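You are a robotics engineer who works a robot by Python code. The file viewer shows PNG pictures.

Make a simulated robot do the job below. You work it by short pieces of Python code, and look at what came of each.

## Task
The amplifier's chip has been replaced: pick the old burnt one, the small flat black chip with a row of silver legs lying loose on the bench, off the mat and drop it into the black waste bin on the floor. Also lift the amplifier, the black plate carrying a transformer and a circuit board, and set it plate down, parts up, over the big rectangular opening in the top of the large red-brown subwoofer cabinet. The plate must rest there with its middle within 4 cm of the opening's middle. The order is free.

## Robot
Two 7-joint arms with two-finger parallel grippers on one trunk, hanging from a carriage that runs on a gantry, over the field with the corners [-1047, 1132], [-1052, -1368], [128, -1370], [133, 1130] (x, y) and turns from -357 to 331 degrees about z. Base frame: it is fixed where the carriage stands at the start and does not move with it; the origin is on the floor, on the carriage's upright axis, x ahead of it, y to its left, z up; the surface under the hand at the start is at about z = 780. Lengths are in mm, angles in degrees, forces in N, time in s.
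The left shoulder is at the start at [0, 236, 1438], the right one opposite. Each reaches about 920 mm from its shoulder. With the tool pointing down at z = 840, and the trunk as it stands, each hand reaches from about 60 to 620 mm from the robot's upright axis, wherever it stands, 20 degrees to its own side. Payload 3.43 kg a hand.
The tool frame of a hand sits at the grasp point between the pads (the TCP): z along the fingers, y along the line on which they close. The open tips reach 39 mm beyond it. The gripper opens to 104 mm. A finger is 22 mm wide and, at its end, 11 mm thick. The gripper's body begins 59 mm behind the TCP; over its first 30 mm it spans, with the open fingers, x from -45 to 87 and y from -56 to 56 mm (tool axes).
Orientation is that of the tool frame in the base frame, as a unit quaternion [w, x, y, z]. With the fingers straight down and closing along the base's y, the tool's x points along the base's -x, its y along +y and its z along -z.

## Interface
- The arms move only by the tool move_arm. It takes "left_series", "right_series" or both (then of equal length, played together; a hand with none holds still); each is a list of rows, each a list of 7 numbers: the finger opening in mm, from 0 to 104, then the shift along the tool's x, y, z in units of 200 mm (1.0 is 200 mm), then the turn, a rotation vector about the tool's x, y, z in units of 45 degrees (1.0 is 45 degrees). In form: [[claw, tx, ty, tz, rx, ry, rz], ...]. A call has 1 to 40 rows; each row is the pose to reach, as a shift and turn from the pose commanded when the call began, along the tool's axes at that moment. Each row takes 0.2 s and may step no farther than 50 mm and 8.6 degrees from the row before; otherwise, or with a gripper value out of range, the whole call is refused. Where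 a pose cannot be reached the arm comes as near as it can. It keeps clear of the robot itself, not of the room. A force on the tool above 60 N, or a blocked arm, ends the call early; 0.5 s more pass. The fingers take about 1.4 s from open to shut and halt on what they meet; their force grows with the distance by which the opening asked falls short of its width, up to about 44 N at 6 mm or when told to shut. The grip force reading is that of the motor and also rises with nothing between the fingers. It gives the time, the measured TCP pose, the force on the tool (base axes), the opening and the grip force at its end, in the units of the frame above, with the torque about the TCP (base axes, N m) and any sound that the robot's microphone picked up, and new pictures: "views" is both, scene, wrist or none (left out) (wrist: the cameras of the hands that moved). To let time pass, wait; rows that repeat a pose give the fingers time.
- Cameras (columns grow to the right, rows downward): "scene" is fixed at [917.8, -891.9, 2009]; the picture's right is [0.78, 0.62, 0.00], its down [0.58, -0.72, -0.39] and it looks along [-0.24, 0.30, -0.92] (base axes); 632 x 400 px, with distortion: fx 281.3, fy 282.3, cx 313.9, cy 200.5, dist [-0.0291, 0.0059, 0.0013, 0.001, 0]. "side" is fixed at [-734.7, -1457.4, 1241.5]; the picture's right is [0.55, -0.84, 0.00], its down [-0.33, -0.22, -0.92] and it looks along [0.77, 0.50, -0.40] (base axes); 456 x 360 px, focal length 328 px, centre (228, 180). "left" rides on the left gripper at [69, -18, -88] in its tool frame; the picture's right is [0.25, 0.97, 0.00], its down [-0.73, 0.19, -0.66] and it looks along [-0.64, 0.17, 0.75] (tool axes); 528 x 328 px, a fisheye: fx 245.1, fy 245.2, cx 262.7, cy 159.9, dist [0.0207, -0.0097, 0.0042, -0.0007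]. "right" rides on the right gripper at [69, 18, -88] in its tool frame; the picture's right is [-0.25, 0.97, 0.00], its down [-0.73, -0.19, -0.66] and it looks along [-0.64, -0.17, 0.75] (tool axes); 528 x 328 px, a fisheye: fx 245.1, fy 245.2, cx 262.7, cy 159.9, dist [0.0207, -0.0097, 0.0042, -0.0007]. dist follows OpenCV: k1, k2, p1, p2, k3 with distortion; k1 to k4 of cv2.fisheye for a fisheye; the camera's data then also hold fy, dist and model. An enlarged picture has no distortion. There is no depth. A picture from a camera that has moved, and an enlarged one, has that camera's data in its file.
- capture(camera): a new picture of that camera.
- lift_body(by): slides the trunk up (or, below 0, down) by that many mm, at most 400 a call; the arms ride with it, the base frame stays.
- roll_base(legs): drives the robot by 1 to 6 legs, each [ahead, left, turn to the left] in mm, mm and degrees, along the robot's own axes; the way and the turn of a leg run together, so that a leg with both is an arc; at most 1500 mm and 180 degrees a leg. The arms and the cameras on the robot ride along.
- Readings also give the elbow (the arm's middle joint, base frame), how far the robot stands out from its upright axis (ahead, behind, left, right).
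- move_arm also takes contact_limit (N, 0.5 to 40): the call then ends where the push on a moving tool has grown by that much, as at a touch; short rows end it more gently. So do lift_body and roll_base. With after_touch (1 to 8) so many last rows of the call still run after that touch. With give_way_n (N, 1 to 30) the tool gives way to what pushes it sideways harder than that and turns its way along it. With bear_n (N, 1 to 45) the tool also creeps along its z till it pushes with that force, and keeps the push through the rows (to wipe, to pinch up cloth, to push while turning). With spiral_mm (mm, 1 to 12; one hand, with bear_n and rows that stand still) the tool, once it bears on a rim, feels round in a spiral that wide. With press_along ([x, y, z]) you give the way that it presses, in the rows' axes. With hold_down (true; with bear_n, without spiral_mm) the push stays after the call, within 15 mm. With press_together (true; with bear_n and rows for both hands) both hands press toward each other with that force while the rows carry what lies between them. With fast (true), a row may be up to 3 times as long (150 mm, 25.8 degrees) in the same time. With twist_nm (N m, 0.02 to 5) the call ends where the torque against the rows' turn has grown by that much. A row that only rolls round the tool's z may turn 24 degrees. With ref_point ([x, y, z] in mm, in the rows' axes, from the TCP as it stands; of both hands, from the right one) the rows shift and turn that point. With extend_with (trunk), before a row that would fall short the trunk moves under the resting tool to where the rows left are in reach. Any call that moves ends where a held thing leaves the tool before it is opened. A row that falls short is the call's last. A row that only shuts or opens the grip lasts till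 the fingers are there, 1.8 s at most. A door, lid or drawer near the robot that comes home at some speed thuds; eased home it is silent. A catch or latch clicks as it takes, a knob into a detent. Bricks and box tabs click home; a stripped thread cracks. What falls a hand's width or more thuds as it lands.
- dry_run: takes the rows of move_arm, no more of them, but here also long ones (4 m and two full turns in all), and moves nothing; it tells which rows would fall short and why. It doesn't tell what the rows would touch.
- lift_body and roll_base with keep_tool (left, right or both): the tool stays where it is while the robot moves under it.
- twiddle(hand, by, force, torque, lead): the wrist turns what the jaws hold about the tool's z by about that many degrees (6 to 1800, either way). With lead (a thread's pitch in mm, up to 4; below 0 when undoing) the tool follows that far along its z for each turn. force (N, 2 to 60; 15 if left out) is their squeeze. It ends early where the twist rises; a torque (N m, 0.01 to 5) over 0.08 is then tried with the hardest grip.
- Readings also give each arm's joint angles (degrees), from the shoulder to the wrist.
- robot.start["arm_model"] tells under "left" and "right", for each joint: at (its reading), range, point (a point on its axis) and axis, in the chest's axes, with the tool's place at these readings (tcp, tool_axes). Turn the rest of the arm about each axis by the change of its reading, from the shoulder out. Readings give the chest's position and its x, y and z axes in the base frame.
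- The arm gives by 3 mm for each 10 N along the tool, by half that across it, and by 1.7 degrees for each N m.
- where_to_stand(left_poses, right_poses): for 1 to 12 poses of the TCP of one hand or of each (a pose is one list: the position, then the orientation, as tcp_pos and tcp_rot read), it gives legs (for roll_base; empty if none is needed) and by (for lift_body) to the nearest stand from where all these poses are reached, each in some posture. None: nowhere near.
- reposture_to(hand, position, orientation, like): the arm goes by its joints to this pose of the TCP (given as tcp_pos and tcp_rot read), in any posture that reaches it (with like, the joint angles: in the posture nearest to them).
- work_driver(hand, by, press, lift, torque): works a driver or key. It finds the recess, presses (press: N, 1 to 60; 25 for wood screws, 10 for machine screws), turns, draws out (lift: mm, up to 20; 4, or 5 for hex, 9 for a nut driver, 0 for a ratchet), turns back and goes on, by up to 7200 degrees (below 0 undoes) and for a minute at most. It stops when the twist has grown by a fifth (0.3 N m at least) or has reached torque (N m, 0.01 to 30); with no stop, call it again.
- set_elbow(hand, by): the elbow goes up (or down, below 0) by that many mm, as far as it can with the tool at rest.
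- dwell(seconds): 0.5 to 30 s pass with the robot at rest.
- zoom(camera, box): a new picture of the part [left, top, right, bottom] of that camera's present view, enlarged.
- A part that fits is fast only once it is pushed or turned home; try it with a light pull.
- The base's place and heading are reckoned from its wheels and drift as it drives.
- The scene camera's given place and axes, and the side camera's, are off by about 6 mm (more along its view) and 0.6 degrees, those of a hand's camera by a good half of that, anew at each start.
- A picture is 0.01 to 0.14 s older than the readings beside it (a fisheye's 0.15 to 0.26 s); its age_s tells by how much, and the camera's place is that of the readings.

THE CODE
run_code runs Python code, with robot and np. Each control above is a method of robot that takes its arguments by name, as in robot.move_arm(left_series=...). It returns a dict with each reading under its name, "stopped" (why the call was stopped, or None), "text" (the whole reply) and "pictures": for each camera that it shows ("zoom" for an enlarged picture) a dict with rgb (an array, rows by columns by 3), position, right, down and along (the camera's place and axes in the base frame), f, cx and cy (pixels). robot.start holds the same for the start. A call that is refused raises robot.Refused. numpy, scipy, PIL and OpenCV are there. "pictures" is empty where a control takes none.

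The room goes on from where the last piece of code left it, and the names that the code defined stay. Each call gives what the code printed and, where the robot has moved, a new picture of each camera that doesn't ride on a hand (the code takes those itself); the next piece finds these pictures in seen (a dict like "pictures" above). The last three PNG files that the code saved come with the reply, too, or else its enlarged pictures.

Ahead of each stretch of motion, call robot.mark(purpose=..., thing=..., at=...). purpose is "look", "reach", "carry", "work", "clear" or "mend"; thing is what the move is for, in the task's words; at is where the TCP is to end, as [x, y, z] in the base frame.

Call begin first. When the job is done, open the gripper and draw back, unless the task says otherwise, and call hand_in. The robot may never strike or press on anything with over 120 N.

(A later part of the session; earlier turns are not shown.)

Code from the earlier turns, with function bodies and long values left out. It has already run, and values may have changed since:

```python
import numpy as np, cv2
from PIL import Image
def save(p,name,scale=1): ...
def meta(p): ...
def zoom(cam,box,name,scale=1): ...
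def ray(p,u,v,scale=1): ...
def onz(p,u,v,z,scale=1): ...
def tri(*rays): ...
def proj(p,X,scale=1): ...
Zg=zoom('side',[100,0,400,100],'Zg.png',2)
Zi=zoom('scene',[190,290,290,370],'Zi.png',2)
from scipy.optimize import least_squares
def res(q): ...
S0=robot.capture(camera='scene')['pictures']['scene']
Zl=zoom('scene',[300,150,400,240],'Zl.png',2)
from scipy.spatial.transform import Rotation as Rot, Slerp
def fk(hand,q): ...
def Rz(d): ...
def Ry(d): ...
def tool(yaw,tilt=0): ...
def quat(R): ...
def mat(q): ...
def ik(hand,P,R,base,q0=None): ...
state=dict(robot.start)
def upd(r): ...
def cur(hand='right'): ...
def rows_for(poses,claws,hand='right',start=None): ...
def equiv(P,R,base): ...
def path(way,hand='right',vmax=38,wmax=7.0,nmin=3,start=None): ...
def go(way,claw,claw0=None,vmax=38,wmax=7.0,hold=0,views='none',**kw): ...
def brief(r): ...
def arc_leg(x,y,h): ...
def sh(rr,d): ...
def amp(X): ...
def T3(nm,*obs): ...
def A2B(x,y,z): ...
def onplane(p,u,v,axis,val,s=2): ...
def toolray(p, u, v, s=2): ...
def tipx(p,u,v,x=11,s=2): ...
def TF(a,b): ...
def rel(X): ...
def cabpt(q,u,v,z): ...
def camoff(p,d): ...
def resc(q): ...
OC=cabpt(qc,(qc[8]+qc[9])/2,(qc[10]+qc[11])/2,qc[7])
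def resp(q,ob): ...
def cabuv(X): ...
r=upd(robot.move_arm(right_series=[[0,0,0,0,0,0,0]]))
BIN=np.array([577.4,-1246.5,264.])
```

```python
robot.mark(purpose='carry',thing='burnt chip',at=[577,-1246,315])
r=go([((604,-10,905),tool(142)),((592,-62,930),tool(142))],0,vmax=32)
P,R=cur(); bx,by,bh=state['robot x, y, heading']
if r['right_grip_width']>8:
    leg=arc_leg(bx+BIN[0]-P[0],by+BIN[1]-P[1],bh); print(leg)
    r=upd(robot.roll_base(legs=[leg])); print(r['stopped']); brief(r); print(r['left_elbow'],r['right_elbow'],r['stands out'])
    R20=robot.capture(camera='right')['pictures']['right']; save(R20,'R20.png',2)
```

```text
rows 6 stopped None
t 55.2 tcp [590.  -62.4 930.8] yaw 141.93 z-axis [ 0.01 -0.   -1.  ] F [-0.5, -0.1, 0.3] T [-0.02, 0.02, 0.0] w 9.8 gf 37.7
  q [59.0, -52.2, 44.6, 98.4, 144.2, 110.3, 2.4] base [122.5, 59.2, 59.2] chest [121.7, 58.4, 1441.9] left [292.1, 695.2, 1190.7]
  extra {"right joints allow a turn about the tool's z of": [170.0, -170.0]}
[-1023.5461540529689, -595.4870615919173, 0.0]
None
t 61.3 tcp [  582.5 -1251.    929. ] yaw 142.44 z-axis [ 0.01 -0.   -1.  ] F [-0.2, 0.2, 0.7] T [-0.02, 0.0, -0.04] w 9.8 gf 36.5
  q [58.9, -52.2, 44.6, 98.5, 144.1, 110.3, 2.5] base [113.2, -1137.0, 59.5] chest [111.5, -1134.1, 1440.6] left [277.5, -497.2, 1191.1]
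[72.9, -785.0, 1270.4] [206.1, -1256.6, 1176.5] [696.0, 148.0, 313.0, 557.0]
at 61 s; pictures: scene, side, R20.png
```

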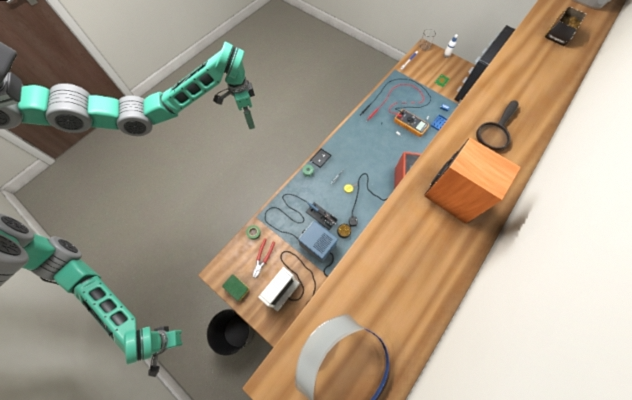

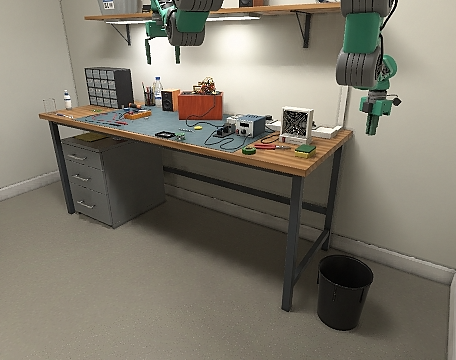

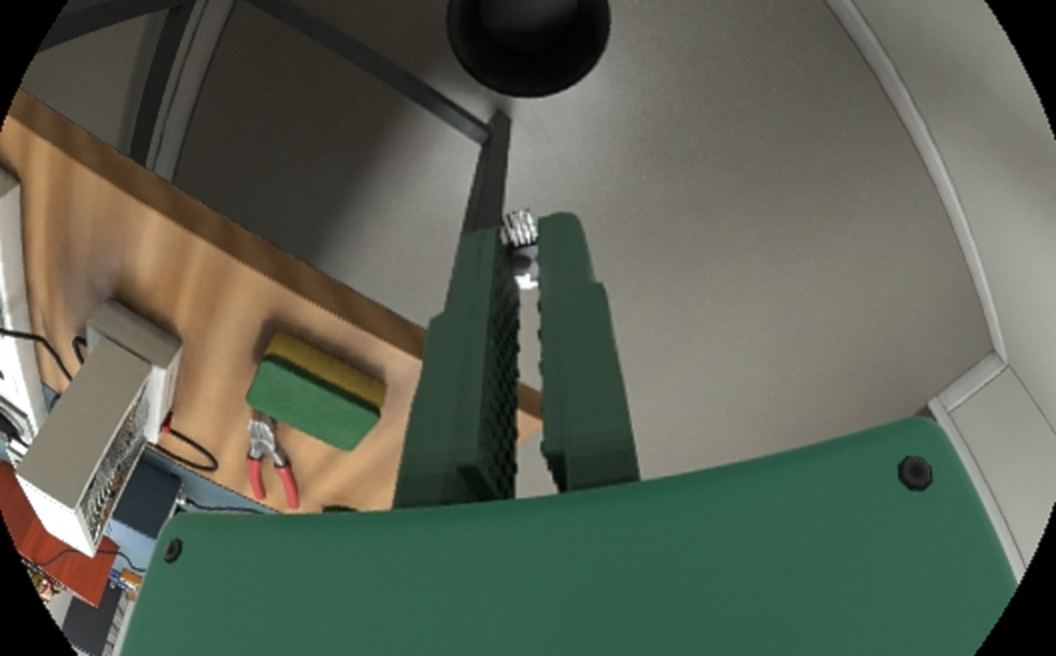

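```python
pts=[(447,15),(460,60),(490,88),(530,97),(570,86),(600,55),(610,15)]
X=np.array([onz(R20,u,v,264,2) for u,v in pts])
s=least_squares(lambda q:np.hypot(X[:,0]-q[0],X[:,1]-q[1])-q[2],[577,-1246,121]); print('bin',s.x,s.fun)
print('bench end',[onz(R20,u,v,775,2) for u,v in [(10,112),(200,238),(410,355),(541,418)]])
S1=seen['scene']; D1=seen['side']
print('right tips',tri(ray(S1,181,338),ray(D1,371,134)),'left tip',tri(ray(S1,251,127),ray(D1,178,63)))
```

```text
bin [  571.28 -1244.15   118.56] [ 0.4  -1.16  0.63  0.51  0.09 -1.06  0.6 ]
bench end [array([  906.8 , -1068.82,   775.  ]), array([  709.69, -1063.92,   775.  ]), array([  539.55, -1062.78,   775.  ]), array([  420.26, -1064.76,   775.  ])]
right tips (array([  587.76, -1244.22,   904.25]), [4.787509538217883, 4.787509538218411]) left tip (array([ 324.46, -526.14, 1151.79]), [1.7715755124240786, 1.7715755124237382])
at 61 s; pictures: none, as the robot has not moved
```

```python
robot.mark(purpose='carry',thing='burnt chip',at=[574,-1245,305])
r=upd(robot.lift_body(by=-400)); print(r['stopped']); brief(r)
if r['stopped'] is None:
    way=[((574,-1245,305),tool(142.4))]
    t=robot.dry_run(right_series=rows_for(way,0))['text']; print(t)
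    if 'every row' in t:
        r=go(way,0,vmax=36)
        R21=robot.capture(camera='right')['pictures']['right']; save(R21,'R21.png',2)
        Zb1=zoom('side',[290,200,410,340],'Zb1.png',2)
```

```text
None
t 66.7 tcp [  581.6 -1253.4   531.6] yaw 142.44 z-axis [ 0.01 -0.   -1.  ] F [0.4, 0.5, 0.1] T [-0.02, 0.01, -0.01] w 9.8 gf 36.7
  q [58.9, -52.6, 45.3, 98.4, 144.1, 110.5, 2.4] base [113.1, -1137.3, 59.5] chest [111.7, -1134.2, 1039.5] left [277.9, -496.4, 791.5]
every row is in reach
rows 8 stopped None
t 68.7 tcp [  575.5 -1244.    303.7] yaw 142.33 z-axis [ 0. -0. -1.] F [0.1, 0.1, 0.3] T [0.02, -0.01, 0.04] w 9.8 gf 37.3
  q [57.1, -27.5, 22.3, 66.4, 159.9, 71.9, 20.1] base [113.1, -1137.3, 59.5] chest [111.8, -1134.0, 1039.5] left [277.9, -496.4, 791.0]
  extra {"right joints allow a turn about the tool's z of": [150.0, -190.0]}
Zb1.png (360, 456, 3) {'position': array([ -734.7, -1457.4,  1241.5]), 'right': array([ 0.55, -0.84,  0.  ]), 'down': array([-0.33, -0.22, -0.92]), 'along': array([ 0.77,  0.5 , -0.4 ]), 'f': 843.5, 'cx': -85.7, 'cy': -51.4, 'age_s': 0.108}
at 69 s; pictures: scene, side, R21.png, Zb1.png
```

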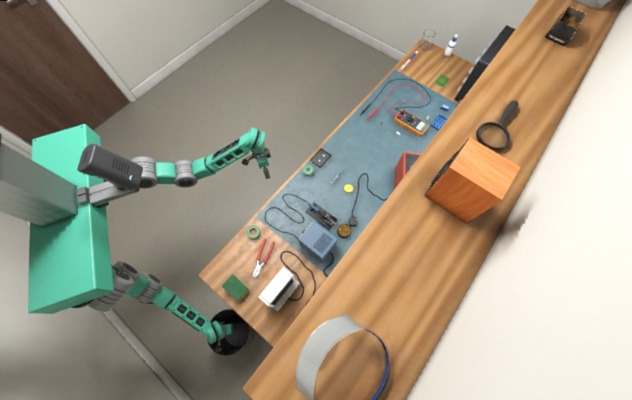

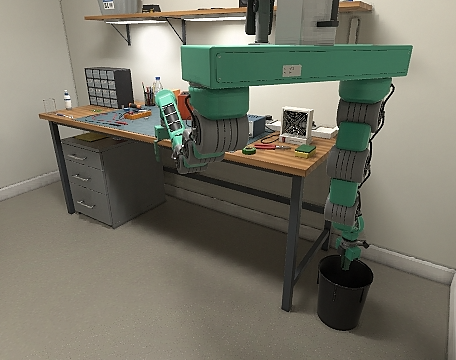

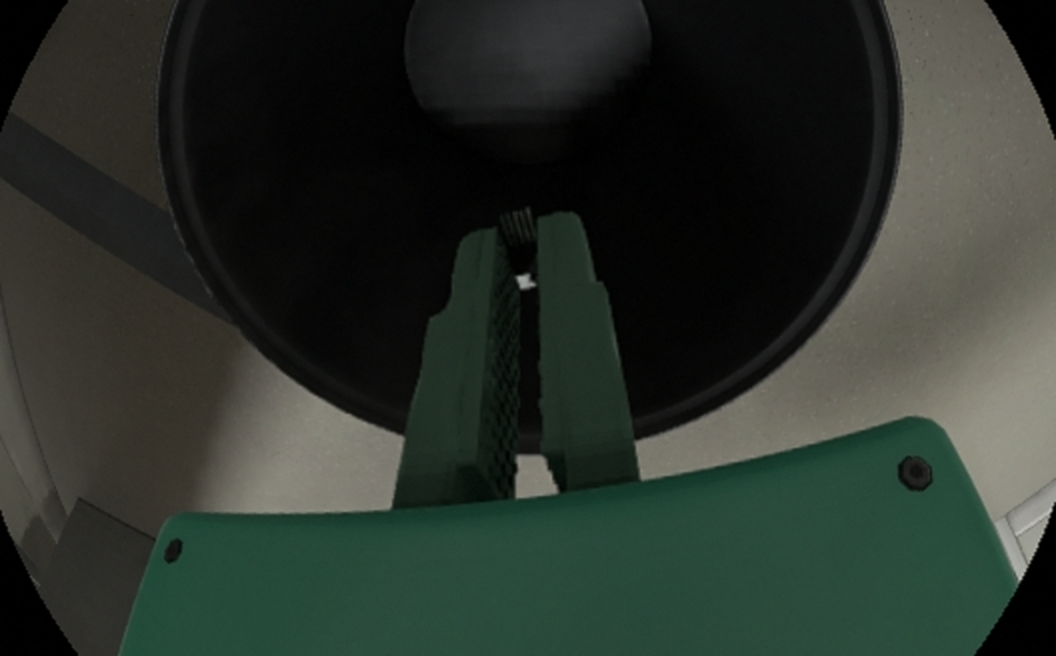

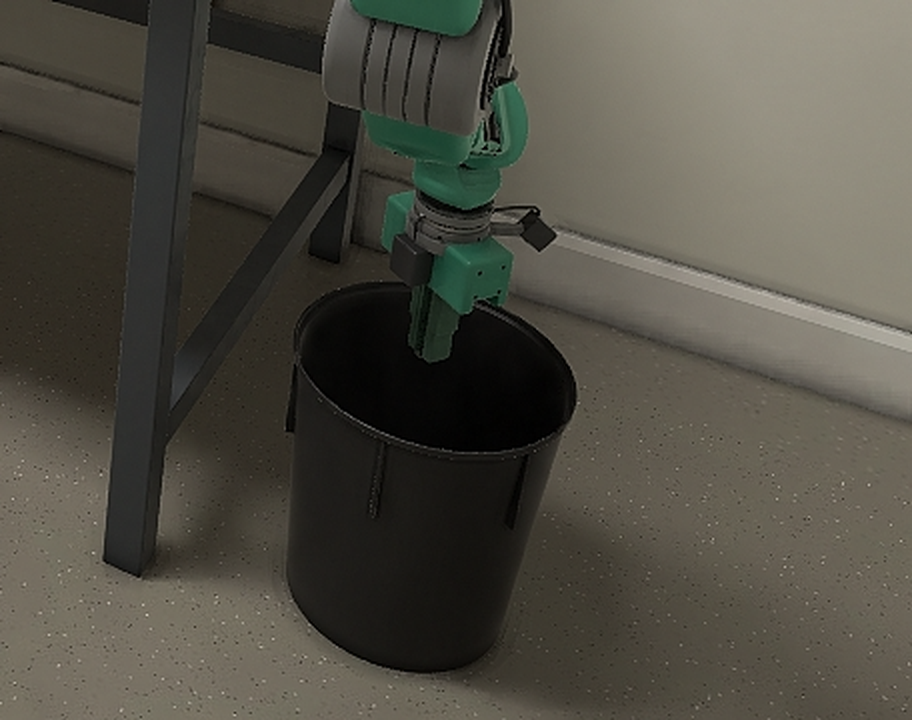

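```python
robot.mark(purpose='clear',thing='burnt chip',at=list(cur()[0]))
r=upd(robot.move_arm(right_series=[[45,0,0,0,0,0,0]])); print(r['text'])
R22=robot.capture(camera='right')['pictures']['right']; save(R22,'R22.png',2)
p=robot.zoom(camera='right',box=[195,0,335,100])['pictures']['zoom']
Image.fromarray((255*(p['rgb']/255.)**0.6).astype(np.uint8)).resize((1056,1056)).save('R22z.png')
```

```text
time_s: 69.8
left_tcp_pos: [278.5, -496.0, 791.3]
left_tcp_rot: [-0.001, -0.496, 0.868, 0.0]
left_wrist_force: [0.1, 0.0, -0.5]
left_mean force: [0.02, -0.01, 0.11]
left_ft_torque: [-0.03, 0.0, -0.04]
left_grip_width: 103.9
left_grip_force: 0.1
left_joint angles: [-5.0, 59.3, -13.0, 69.8, 112.1, 157.1, 117.0]
left_elbow: [74.1, -788.3, 874.5]
right_tcp_pos: [575.7, -1244.0, 303.8]
right_tcp_rot: [0.0, 0.947, -0.323, 0.001]
right_wrist_force: [0.6, -0.2, -0.3]
right_mean force: [0.08, 0.17, 0.03]
right_ft_torque: [0.0, 0.02, -0.01]
right_grip_width: 44.6
right_grip_force: 0.0
right_joint angles: [57.1, -27.5, 22.3, 66.4, 159.9, 71.9, 20.1]
right_elbow: [263.7, -1254.8, 734.5]
right joints allow a turn about the tool's z of: [150.0, -190.0]
trunk travel left (down, up): [-134.0, 506.0]
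robot x, y, heading: [113.2, -1137.3, 59.5]
stands out: [696.0, 122.0, 313.0, 548.0]
chest position: [111.9, -1134.1, 1039.5]
chest axes: [[0.5069, 0.862, 0.0], [-0.862, 0.5069, 0.0], [0.0, 0.0, 1.0]]
heard: thud
at 70 s; pictures: scene, side, R22.png, R22z.png
```

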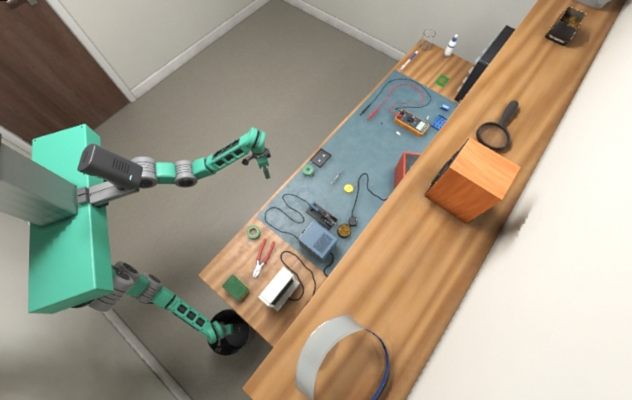

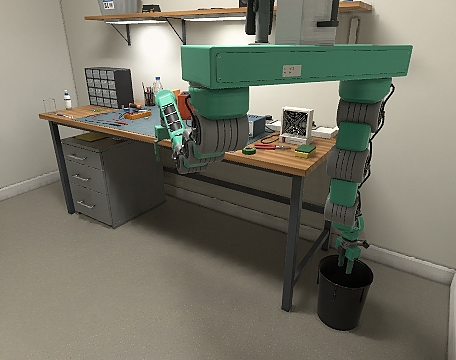

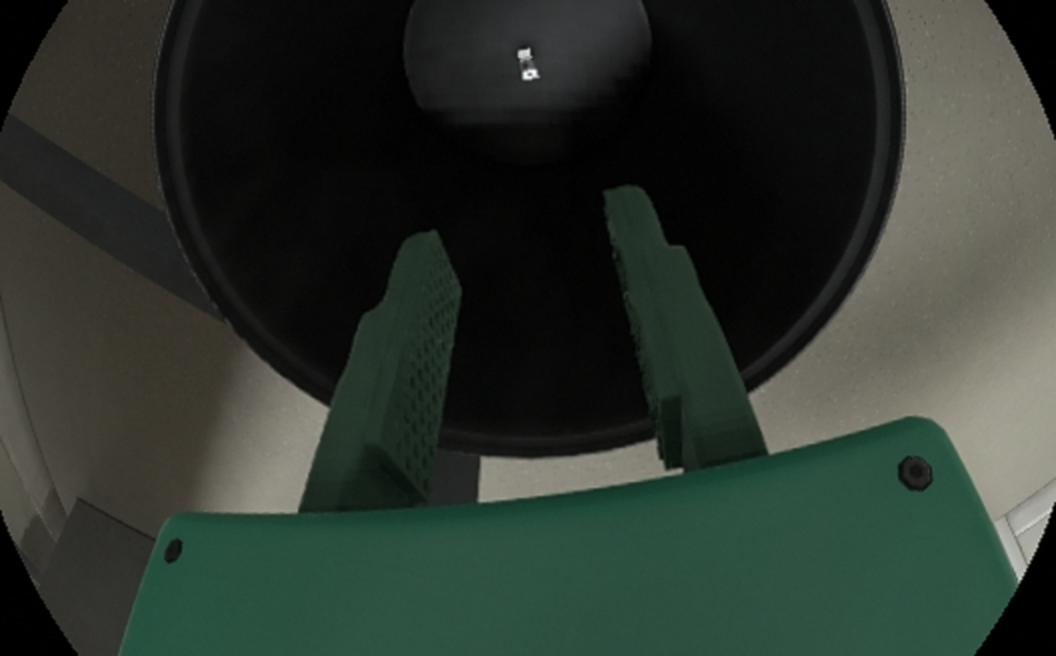

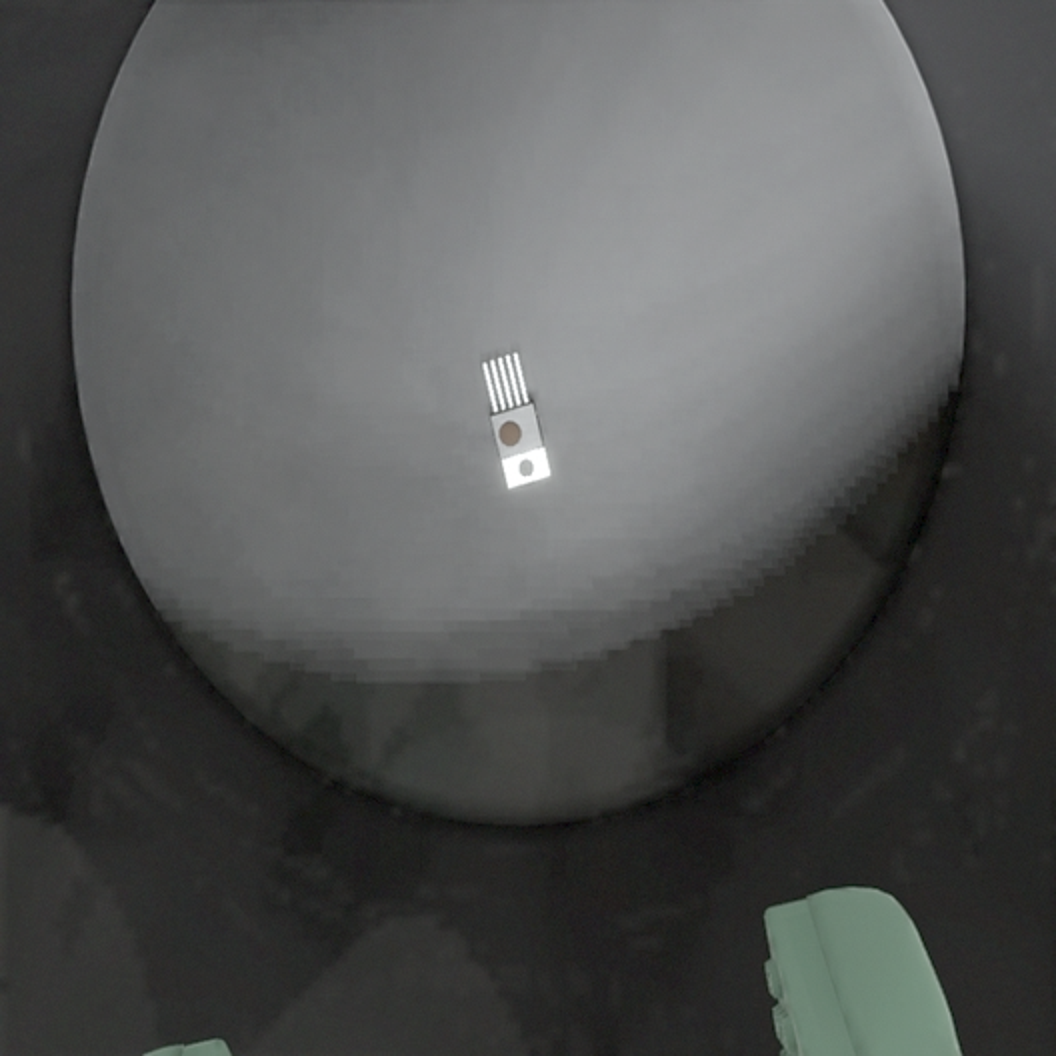

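```python
robot.mark(purpose='clear',thing='burnt chip',at=list(cur()[0]+[0,0,400]))
r=upd(robot.lift_body(by=400)); print(r['stopped']); brief(r)
Z10=zoom('side',[172,66,228,110],'Z10.png',2.5)
Z11=zoom('scene',[400,145,430,175],'Z11.png',1)
S2=robot.capture(camera='scene')['pictures']['scene']
a=np.hstack([S0['rgb'][20:370,190:490],S2['rgb'][20:370,190:490]])
Image.fromarray(a).resize((1500,875),Image.LANCZOS).save('cmp.png')
```

```text
None
t 75.9 tcp [  574.6 -1244.1   702.9] yaw 142.33 z-axis [ 0. -0. -1.] F [0.7, 0.3, -0.5] T [0.03, 0.0, 0.01] w 44.6 gf 0.0
  q [57.2, -28.5, 24.3, 65.2, 160.0, 71.6, 20.1] base [113.1, -1137.3, 59.5] chest [111.2, -1135.3, 1439.3] left [277.5, -496.2, 1190.4]
Z10.png (360, 456, 3) {'position': array([ -734.7, -1457.4,  1241.5]), 'right': array([ 0.55, -0.84,  0.  ]), 'down': array([-0.33, -0.22, -0.92]), 'along': array([ 0.77,  0.5 , -0.4 ]), 'f': 2671.2, 'cx': 456.0, 'cy': 929.1, 'age_s': 0.122}
Z11.png (396, 632, 3) {'position': array([ 917.8, -891.9, 2009. ]), 'right': array([0.78, 0.62, 0.  ]), 'down': array([ 0.58, -0.72, -0.39]), 'along': array([-0.24,  0.3 , -0.92]), 'f': 3692.0, 'cx': -1015.9, 'cy': 730.8, 'age_s': 0.104}
at 76 s; pictures: scene, side, Z10.png, Z11.png, cmp.png
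```

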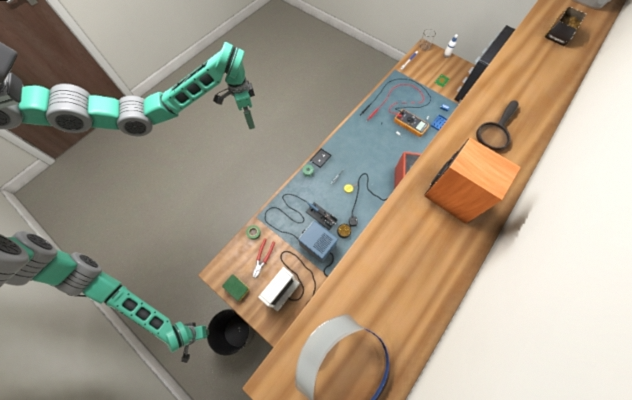

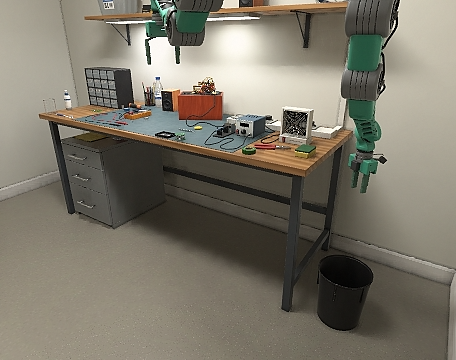

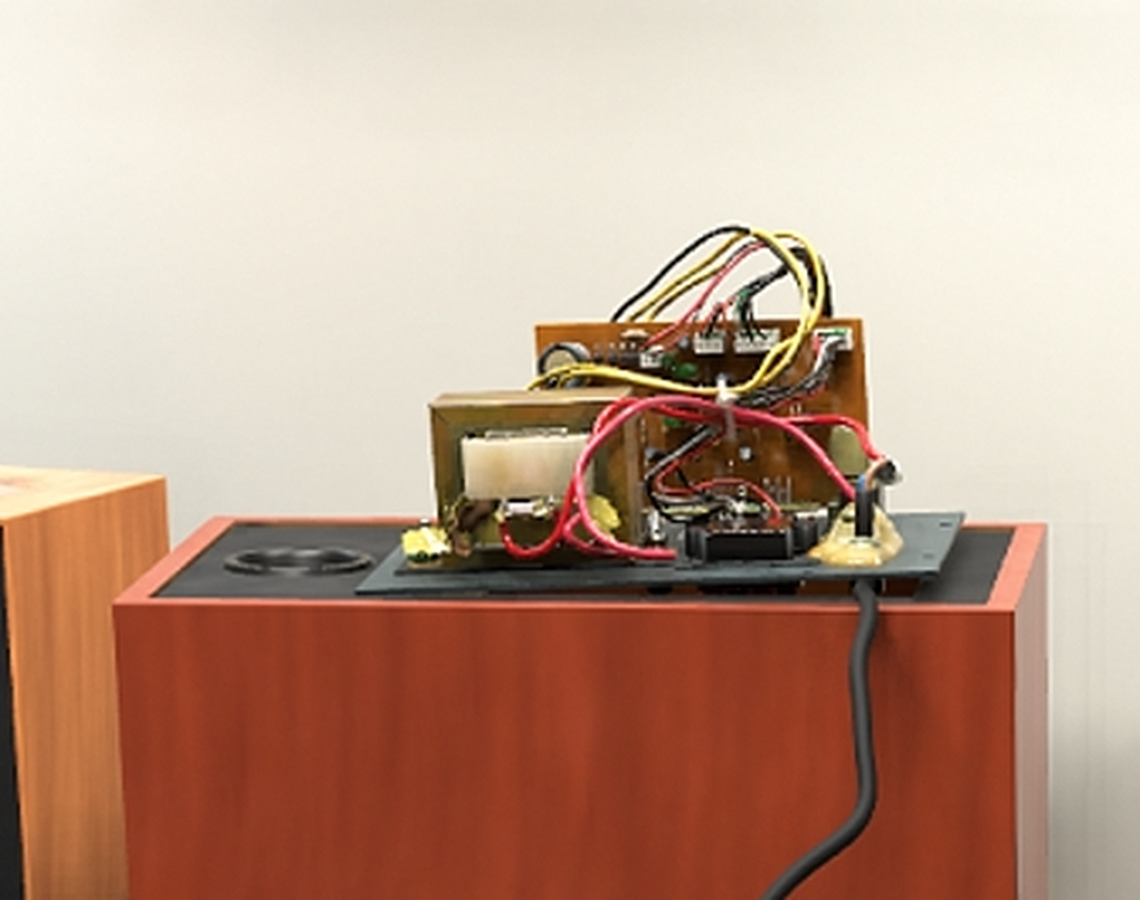

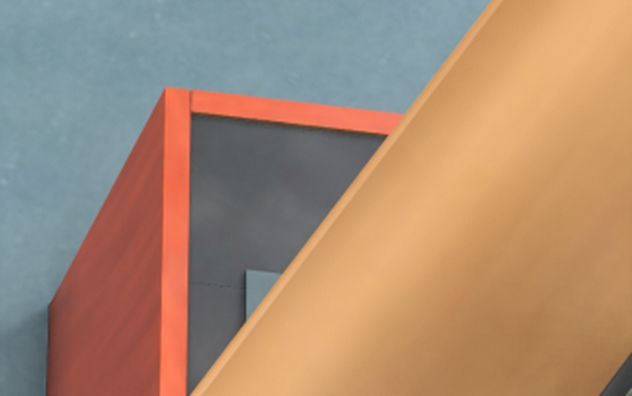

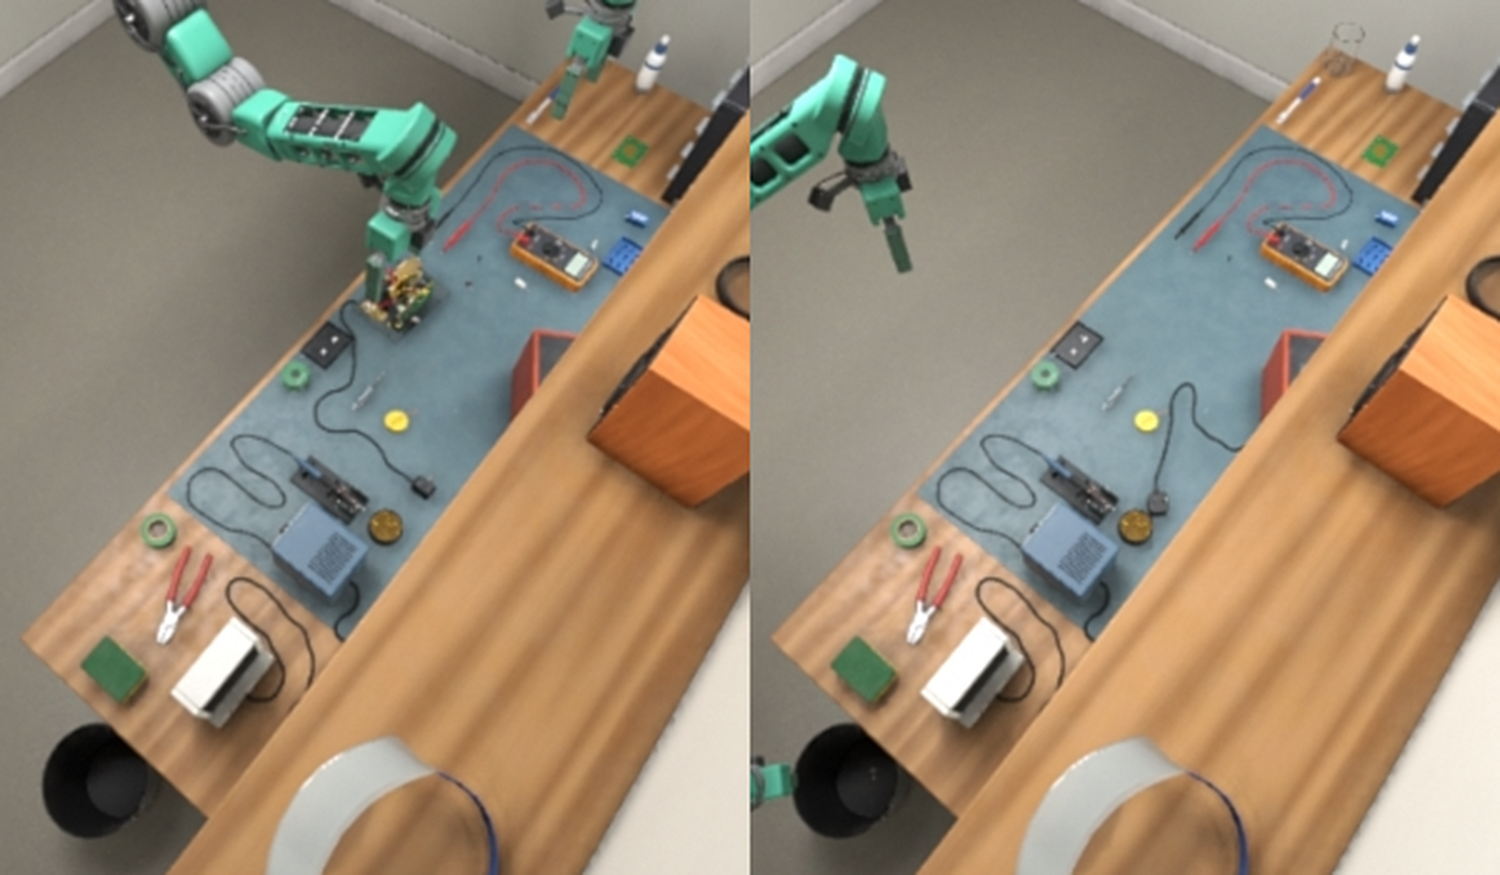

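```python
ob=[(Z11,1,(-1,1),(246,269)),(Z10,2.5,(-1,1),(355,590)),(Z10,2.5,(1,-1),(965,512)),(Z10,2.5,(-1,-1),(938,570))]
s=least_squares(resp,[955,-180,926,31,0,0,123,176],args=(ob,)); print(s.x,np.round(s.fun,1))
Rp=Rot.from_euler('zyx',s.x[3:6],degrees=True).as_matrix()
print('offset',s.x[:3]-OC,'tilt',np.degrees(np.arccos(Rp[2,2])))
```

```text
[ 956.06 -181.45  926.61   30.67   -0.88   -2.11  123.    176.32] [-0.   0.2 -0.1 -0.1 -0.   0.  -0.1  0.   0.   0.3]
offset [ 0.34 -1.08  5.36] tilt 2.2895341788323407
at 76 s; pictures: none, as the robot has not moved
```

Request:
hand_in()

```text
Handed in.
```

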